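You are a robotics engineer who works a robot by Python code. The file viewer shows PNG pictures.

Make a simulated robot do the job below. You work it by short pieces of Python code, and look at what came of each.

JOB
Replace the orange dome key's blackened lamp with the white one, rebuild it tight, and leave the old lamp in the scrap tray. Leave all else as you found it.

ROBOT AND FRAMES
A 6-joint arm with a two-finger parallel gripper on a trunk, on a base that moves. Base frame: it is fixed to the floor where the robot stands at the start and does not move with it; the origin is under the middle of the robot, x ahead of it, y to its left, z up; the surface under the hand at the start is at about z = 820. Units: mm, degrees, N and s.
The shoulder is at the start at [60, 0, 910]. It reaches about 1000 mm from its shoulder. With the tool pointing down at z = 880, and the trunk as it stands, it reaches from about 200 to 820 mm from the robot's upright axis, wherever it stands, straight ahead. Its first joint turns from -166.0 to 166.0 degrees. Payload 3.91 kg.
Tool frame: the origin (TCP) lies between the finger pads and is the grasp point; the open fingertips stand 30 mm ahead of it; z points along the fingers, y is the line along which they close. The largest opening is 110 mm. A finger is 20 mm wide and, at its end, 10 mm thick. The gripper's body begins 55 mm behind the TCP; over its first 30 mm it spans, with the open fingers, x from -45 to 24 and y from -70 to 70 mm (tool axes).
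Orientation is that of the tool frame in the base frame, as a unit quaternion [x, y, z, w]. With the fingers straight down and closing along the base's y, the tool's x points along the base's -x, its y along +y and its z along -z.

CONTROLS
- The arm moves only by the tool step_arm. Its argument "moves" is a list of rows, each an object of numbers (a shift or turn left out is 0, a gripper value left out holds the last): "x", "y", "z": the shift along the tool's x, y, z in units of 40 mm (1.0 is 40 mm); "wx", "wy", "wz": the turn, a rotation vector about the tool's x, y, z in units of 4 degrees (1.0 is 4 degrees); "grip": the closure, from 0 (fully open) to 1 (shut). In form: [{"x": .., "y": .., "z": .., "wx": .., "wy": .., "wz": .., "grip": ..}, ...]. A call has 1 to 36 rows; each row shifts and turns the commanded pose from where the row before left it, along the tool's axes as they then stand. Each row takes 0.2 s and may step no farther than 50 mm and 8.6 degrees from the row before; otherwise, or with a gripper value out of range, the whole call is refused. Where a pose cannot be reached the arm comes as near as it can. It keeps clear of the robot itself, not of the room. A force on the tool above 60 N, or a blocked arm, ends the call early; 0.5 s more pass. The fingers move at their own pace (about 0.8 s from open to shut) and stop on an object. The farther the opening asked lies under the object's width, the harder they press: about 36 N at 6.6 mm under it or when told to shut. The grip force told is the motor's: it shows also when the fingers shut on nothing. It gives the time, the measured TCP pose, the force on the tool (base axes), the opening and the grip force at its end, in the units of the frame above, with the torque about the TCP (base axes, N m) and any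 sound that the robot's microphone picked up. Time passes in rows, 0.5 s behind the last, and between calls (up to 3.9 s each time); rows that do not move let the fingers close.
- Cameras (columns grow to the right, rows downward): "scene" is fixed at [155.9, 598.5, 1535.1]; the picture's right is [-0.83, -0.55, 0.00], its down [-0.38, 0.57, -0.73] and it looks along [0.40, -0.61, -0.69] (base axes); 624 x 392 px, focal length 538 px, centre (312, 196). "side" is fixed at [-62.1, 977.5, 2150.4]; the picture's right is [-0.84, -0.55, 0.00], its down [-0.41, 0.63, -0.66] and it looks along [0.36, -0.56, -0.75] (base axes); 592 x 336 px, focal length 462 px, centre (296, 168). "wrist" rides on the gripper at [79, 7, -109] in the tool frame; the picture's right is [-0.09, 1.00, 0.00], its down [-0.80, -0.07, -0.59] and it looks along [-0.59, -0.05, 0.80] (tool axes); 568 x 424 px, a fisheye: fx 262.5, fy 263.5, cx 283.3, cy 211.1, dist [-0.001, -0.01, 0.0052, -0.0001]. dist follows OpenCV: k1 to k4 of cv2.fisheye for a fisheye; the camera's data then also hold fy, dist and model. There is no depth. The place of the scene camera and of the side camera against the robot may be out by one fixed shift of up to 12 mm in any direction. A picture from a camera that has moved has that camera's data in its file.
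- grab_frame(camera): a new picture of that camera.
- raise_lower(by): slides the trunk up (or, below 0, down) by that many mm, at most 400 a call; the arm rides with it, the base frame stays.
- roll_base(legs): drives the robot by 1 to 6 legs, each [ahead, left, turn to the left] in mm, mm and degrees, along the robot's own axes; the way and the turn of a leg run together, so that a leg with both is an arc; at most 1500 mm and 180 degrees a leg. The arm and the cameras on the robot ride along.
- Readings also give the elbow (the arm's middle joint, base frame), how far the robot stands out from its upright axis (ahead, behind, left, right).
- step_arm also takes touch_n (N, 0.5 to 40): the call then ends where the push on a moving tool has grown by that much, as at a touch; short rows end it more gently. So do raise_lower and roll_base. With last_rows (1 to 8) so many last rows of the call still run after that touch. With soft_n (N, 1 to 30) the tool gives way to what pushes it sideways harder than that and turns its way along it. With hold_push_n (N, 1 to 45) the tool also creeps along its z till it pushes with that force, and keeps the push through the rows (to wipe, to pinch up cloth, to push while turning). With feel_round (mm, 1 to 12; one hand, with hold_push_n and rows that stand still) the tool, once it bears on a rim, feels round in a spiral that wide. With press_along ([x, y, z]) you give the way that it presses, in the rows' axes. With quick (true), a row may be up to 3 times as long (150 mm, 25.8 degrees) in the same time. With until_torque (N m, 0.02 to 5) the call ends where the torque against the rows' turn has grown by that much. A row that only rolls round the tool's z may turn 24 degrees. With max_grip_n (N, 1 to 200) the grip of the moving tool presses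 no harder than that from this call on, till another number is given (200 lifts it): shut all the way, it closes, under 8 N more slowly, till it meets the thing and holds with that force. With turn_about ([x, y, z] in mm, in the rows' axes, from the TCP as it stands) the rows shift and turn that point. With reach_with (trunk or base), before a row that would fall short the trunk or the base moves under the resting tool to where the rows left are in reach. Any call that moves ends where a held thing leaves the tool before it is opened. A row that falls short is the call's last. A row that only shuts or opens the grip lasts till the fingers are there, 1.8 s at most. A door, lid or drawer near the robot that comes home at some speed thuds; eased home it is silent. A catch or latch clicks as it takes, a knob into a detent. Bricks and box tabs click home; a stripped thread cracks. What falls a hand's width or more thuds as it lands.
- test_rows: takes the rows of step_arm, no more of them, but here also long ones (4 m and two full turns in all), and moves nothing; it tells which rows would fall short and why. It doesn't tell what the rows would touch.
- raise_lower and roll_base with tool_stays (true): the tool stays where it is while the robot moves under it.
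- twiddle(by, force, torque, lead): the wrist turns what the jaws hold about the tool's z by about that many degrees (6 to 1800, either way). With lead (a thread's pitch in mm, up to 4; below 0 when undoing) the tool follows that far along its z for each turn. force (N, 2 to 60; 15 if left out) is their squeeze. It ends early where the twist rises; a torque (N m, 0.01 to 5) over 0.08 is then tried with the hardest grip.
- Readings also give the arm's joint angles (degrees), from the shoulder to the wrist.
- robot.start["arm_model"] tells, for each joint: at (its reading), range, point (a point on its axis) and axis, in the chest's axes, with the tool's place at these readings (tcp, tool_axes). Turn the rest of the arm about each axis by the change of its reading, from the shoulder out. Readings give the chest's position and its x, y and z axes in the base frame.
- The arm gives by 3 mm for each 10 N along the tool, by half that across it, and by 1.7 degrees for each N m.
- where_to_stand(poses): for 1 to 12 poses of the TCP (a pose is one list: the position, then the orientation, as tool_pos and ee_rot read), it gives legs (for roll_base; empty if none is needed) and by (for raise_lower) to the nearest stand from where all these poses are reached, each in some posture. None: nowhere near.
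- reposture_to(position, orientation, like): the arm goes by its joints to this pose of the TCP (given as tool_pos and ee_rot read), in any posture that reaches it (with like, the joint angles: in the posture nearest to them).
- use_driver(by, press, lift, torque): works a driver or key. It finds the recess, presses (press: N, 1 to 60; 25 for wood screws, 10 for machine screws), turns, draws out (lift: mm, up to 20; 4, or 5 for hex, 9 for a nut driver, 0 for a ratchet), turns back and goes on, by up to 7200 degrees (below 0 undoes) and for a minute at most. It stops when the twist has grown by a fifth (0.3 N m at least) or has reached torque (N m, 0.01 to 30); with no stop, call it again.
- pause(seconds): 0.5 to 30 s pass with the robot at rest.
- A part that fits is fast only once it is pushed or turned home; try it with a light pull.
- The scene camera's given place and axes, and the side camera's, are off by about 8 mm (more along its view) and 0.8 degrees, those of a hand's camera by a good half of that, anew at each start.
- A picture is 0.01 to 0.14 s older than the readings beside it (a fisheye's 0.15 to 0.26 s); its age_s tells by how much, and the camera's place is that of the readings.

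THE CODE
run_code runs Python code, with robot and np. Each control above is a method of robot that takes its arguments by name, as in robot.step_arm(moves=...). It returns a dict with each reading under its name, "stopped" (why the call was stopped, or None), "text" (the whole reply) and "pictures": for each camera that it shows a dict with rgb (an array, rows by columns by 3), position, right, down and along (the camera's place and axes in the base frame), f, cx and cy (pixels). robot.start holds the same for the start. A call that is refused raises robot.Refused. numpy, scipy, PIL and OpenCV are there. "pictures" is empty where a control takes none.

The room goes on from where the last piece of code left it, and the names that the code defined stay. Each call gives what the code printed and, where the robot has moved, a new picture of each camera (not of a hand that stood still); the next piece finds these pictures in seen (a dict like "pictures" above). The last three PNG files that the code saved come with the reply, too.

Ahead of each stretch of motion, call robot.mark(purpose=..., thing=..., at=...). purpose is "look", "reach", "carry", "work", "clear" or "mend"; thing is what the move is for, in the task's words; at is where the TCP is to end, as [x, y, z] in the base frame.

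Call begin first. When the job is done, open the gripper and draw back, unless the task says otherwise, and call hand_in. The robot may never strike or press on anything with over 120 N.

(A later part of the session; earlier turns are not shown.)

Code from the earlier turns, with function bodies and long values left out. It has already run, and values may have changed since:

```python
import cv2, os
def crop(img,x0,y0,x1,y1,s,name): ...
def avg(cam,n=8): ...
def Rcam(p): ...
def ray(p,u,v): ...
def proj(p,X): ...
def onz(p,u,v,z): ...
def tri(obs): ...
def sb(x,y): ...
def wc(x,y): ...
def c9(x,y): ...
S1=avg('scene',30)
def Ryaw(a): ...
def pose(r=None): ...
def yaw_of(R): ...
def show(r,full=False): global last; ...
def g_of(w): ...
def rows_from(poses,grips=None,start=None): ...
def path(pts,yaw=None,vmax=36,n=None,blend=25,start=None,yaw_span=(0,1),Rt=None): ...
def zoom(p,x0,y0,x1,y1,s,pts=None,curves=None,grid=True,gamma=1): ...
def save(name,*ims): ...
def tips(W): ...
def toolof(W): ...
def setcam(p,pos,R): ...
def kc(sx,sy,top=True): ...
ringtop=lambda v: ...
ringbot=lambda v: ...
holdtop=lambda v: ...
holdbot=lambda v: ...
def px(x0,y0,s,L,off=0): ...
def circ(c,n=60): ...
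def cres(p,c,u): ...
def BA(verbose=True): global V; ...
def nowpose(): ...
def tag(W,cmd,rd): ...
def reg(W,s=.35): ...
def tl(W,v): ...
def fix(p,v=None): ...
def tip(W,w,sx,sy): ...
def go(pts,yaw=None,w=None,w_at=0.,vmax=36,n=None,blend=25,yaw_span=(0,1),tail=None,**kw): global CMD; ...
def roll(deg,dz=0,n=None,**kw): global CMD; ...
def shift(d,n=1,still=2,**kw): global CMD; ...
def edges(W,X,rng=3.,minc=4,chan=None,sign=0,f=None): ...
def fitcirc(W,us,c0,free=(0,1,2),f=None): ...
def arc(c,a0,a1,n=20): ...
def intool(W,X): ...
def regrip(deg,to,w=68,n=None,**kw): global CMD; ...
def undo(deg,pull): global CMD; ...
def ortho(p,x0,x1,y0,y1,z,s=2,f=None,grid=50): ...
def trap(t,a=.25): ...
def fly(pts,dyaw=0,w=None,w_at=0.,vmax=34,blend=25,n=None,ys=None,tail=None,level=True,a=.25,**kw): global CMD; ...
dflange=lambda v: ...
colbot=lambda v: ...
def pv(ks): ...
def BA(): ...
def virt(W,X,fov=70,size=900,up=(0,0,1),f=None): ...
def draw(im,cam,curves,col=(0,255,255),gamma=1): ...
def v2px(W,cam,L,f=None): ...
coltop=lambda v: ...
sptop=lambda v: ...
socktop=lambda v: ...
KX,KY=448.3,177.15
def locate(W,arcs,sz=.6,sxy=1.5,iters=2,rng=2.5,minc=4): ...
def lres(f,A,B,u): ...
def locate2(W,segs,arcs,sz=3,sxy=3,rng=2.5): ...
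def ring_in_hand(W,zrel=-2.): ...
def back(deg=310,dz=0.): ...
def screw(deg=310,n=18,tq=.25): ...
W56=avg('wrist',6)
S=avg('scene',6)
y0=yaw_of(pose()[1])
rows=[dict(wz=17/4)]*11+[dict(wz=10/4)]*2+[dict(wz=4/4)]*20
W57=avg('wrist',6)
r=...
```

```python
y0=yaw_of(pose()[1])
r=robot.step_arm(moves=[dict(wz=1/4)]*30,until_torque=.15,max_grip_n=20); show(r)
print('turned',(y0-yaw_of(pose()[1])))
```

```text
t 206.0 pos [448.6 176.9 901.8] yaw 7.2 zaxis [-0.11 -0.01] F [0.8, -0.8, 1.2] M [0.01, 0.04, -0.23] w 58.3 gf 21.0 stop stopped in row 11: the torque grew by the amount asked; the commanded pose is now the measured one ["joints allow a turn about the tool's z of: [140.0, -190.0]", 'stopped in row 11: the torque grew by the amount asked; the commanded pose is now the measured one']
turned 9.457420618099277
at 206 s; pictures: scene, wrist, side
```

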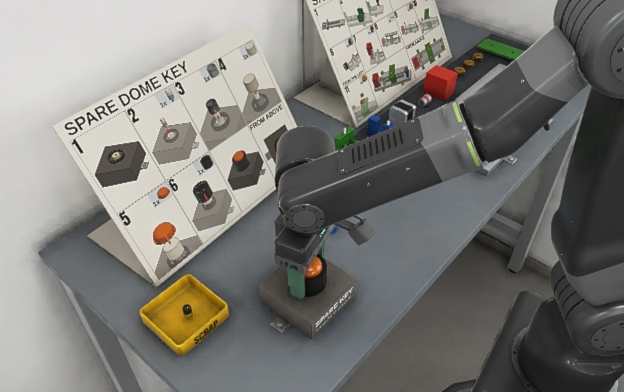

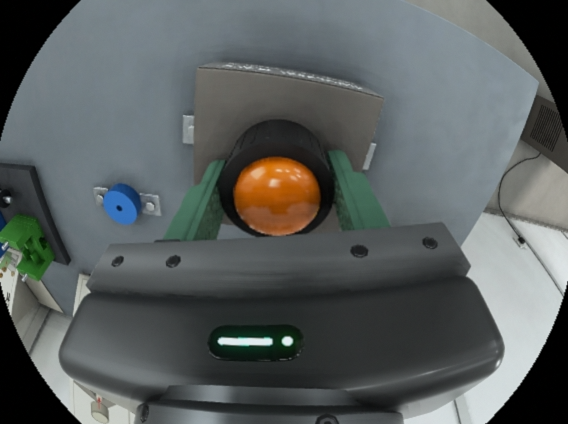

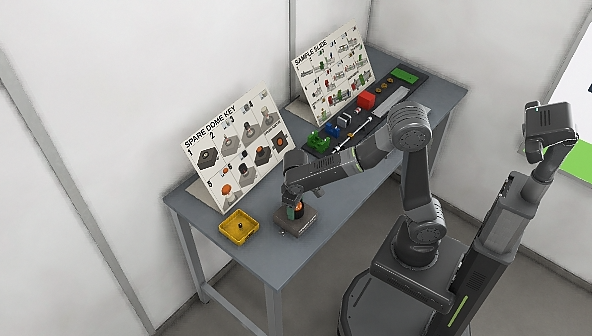

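```python
for d in (1.2,.7,.7):
    r=robot.step_arm(moves=[dict(wz=d/4),{},{}]); show(r)
    if r['moment'][2]>.45: break
```

```text
t 206.7 pos [448.6 176.9 901.8] yaw 6.7 zaxis [-0.23 -0.01] F [1.4, -1.2, -0.3] M [0.04, -0.01, 0.34] w 58.3 gf 21.1 stop None ['mean force: [1.39, -0.41, -0.23]', "joints allow a turn about the tool's z of: [140.0, -200.0]"]
t 207.4 pos [448.6 176.9 901.8] yaw 6.5 zaxis [-0.24  0.1 ] F [1.0, -0.1, 1.4] M [0.05, -0.01, 0.55] w 58.3 gf 21.0 stop None ['mean force: [1.23, -0.81, 1.39]', "joints allow a turn about the tool's z of: [140.0, -200.0]"]
at 207 s; pictures: scene, wrist, side
```

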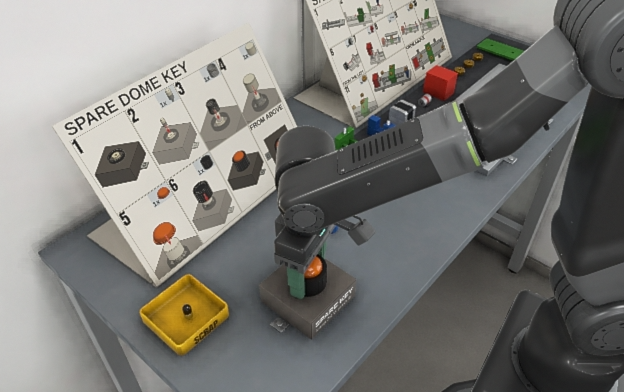

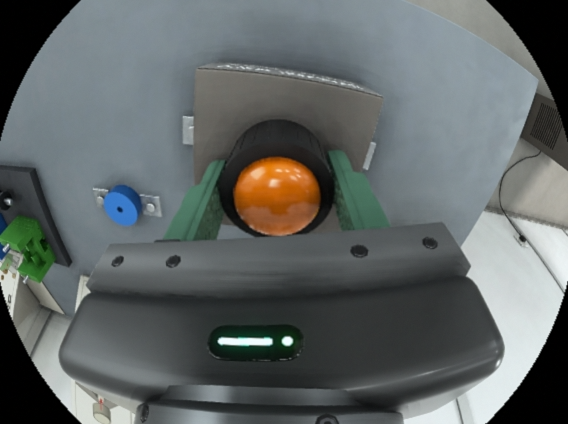

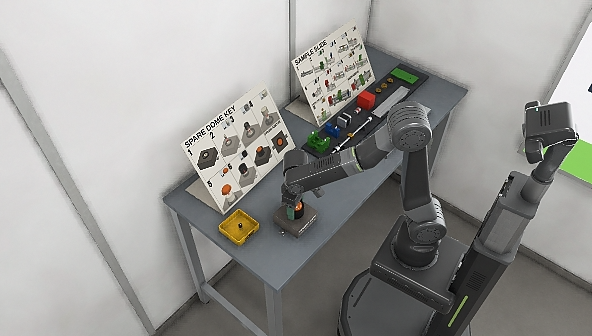

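```python
robot.mark(purpose='clear',thing="the rebuilt dome key",at=[450,120,1040])
r=robot.step_arm(moves=[dict(grip=g_of(80))]); show(r)
CMD=pose()
r=fly([[CMD[0][0],CMD[0][1],990],[455,110,1040]],dyaw=-6,w=110,w_at=.4,blend=35,tail=[{},{}])
SF=avg('scene',16); WF=avg('wrist',6); tag(WF,None,pose())
save('a.png',zoom(S1,275,240,345,305,10,gamma=.75),zoom(SF,275,240,345,305,10,gamma=.75))
d=np.abs(cv2.GaussianBlur(SF['rgb'].astype(float)/SF['rgb'].mean()-S1['rgb']/S1['rgb'].mean(),(0,0),.8)).max(2)
save('b.png',cv2.resize(np.dstack([np.clip(d*400,0,255).astype(np.uint8)]*3),None,fx=2,fy=2))
f=fix(WF); q=proj(f,[KX,KY,890])[0].astype(int)
save('c.png',zoom(WF,q[0]-50,q[1]-50,q[0]+50,q[1]+50,7,curves=[proj(f,circ(ringtop(V))),proj(f,circ(ringbot(V)))],gamma=.7),zoom(SF,130,260,240,360,6))
```

```text
t 208.2 pos [446.4 177.3 900.9] yaw 5.8 zaxis [-0.11 -0.12] F [1.0, 1.1, -0.2] M [0.02, 0.02, -0.02] w 80.6 gf 0.1 stop None ['mean force: [0.69, -0.32, 0.95]', "joints allow a turn about the tool's z of: [140.0, -200.0]"]
t 210.9 pos [ 456.   110.6 1039.6] yaw -0.3 zaxis [0.23 0.23] F [0.3, -0.4, 0.6] M [0.0, -0.01, 0.0] w 109.7 gf 0.1 stop None ['mean force: [0.11, -0.03, 0.03]', "joints allow a turn about the tool's z of: [140.0, -190.0]"]
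at 211 s; pictures: scene, wrist, side, a.png, b.png, c.png
```

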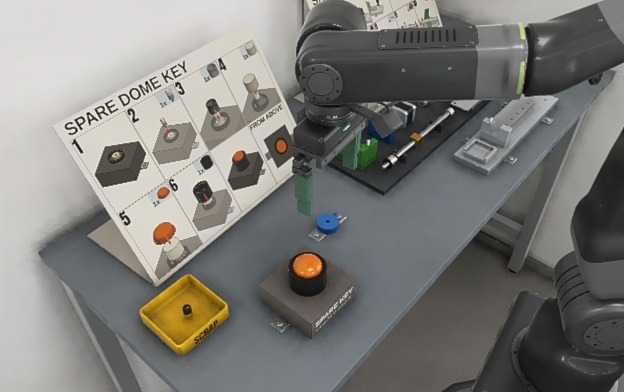

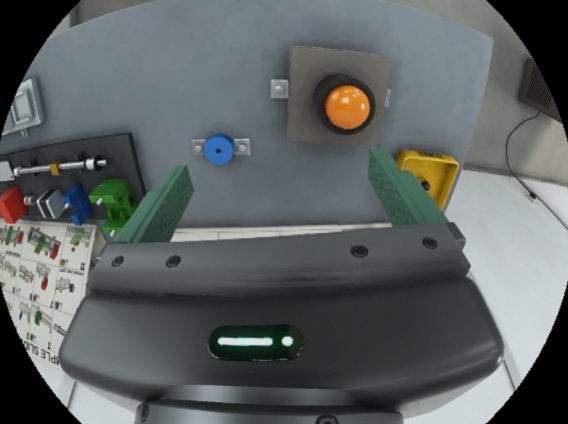

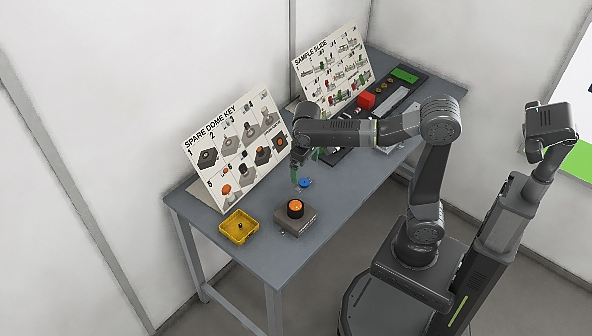

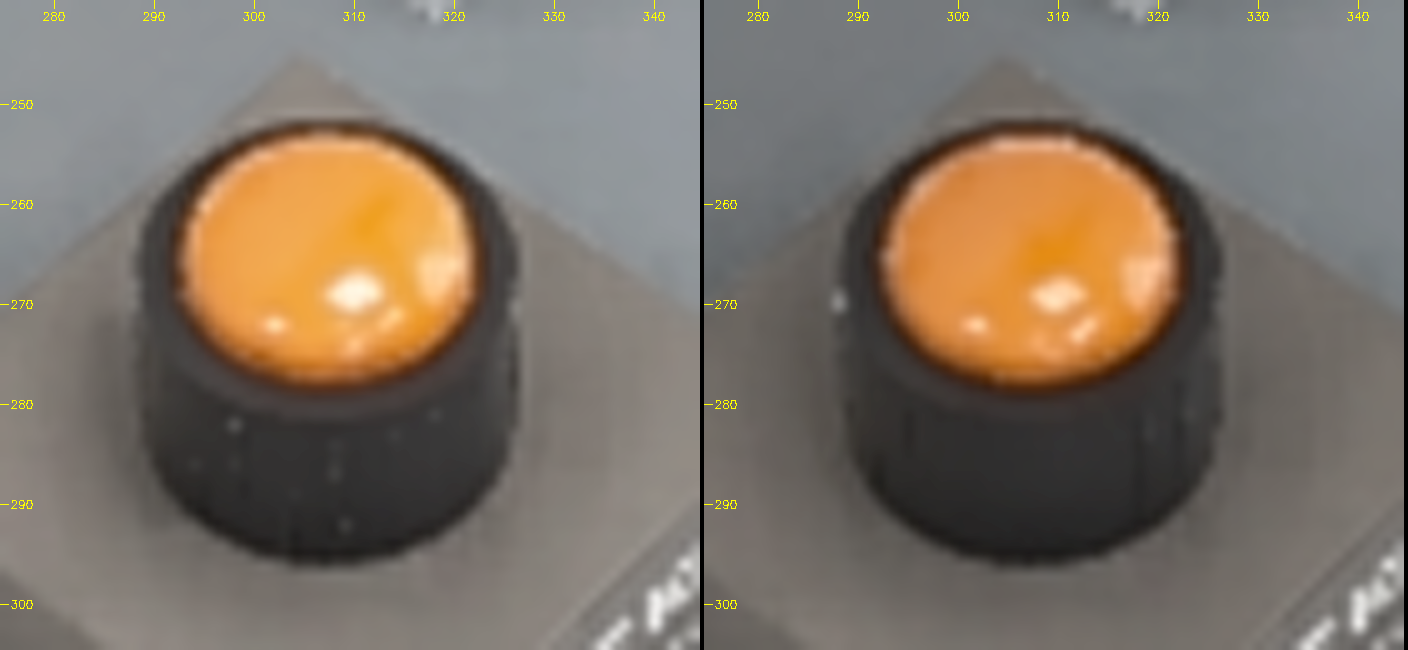

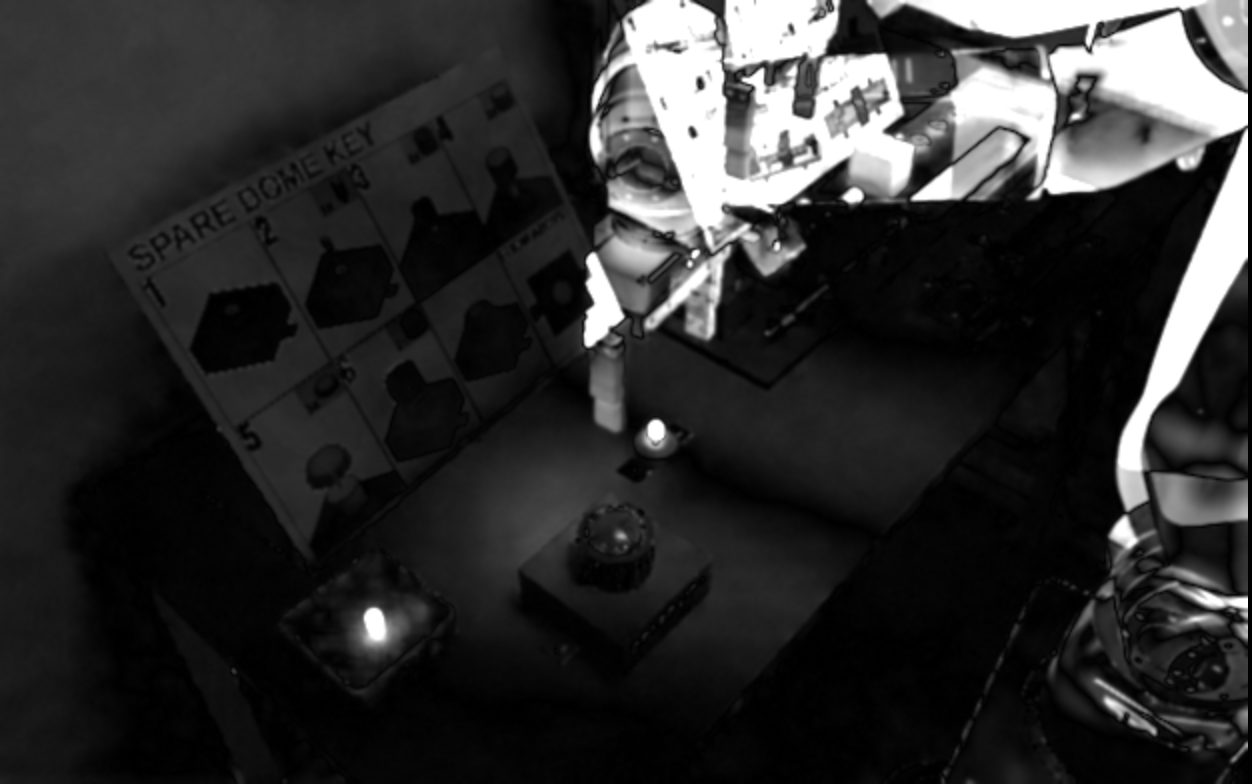

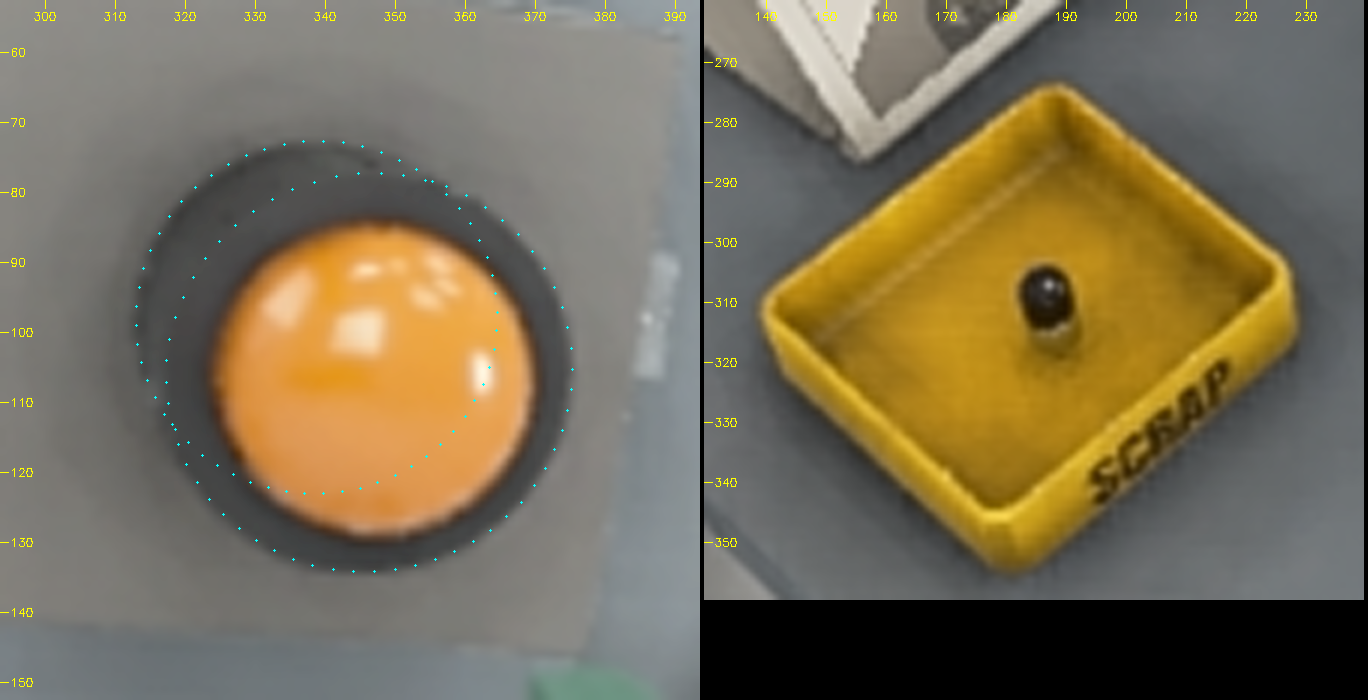

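Request:
hand_in()

```text
Handed in.
```

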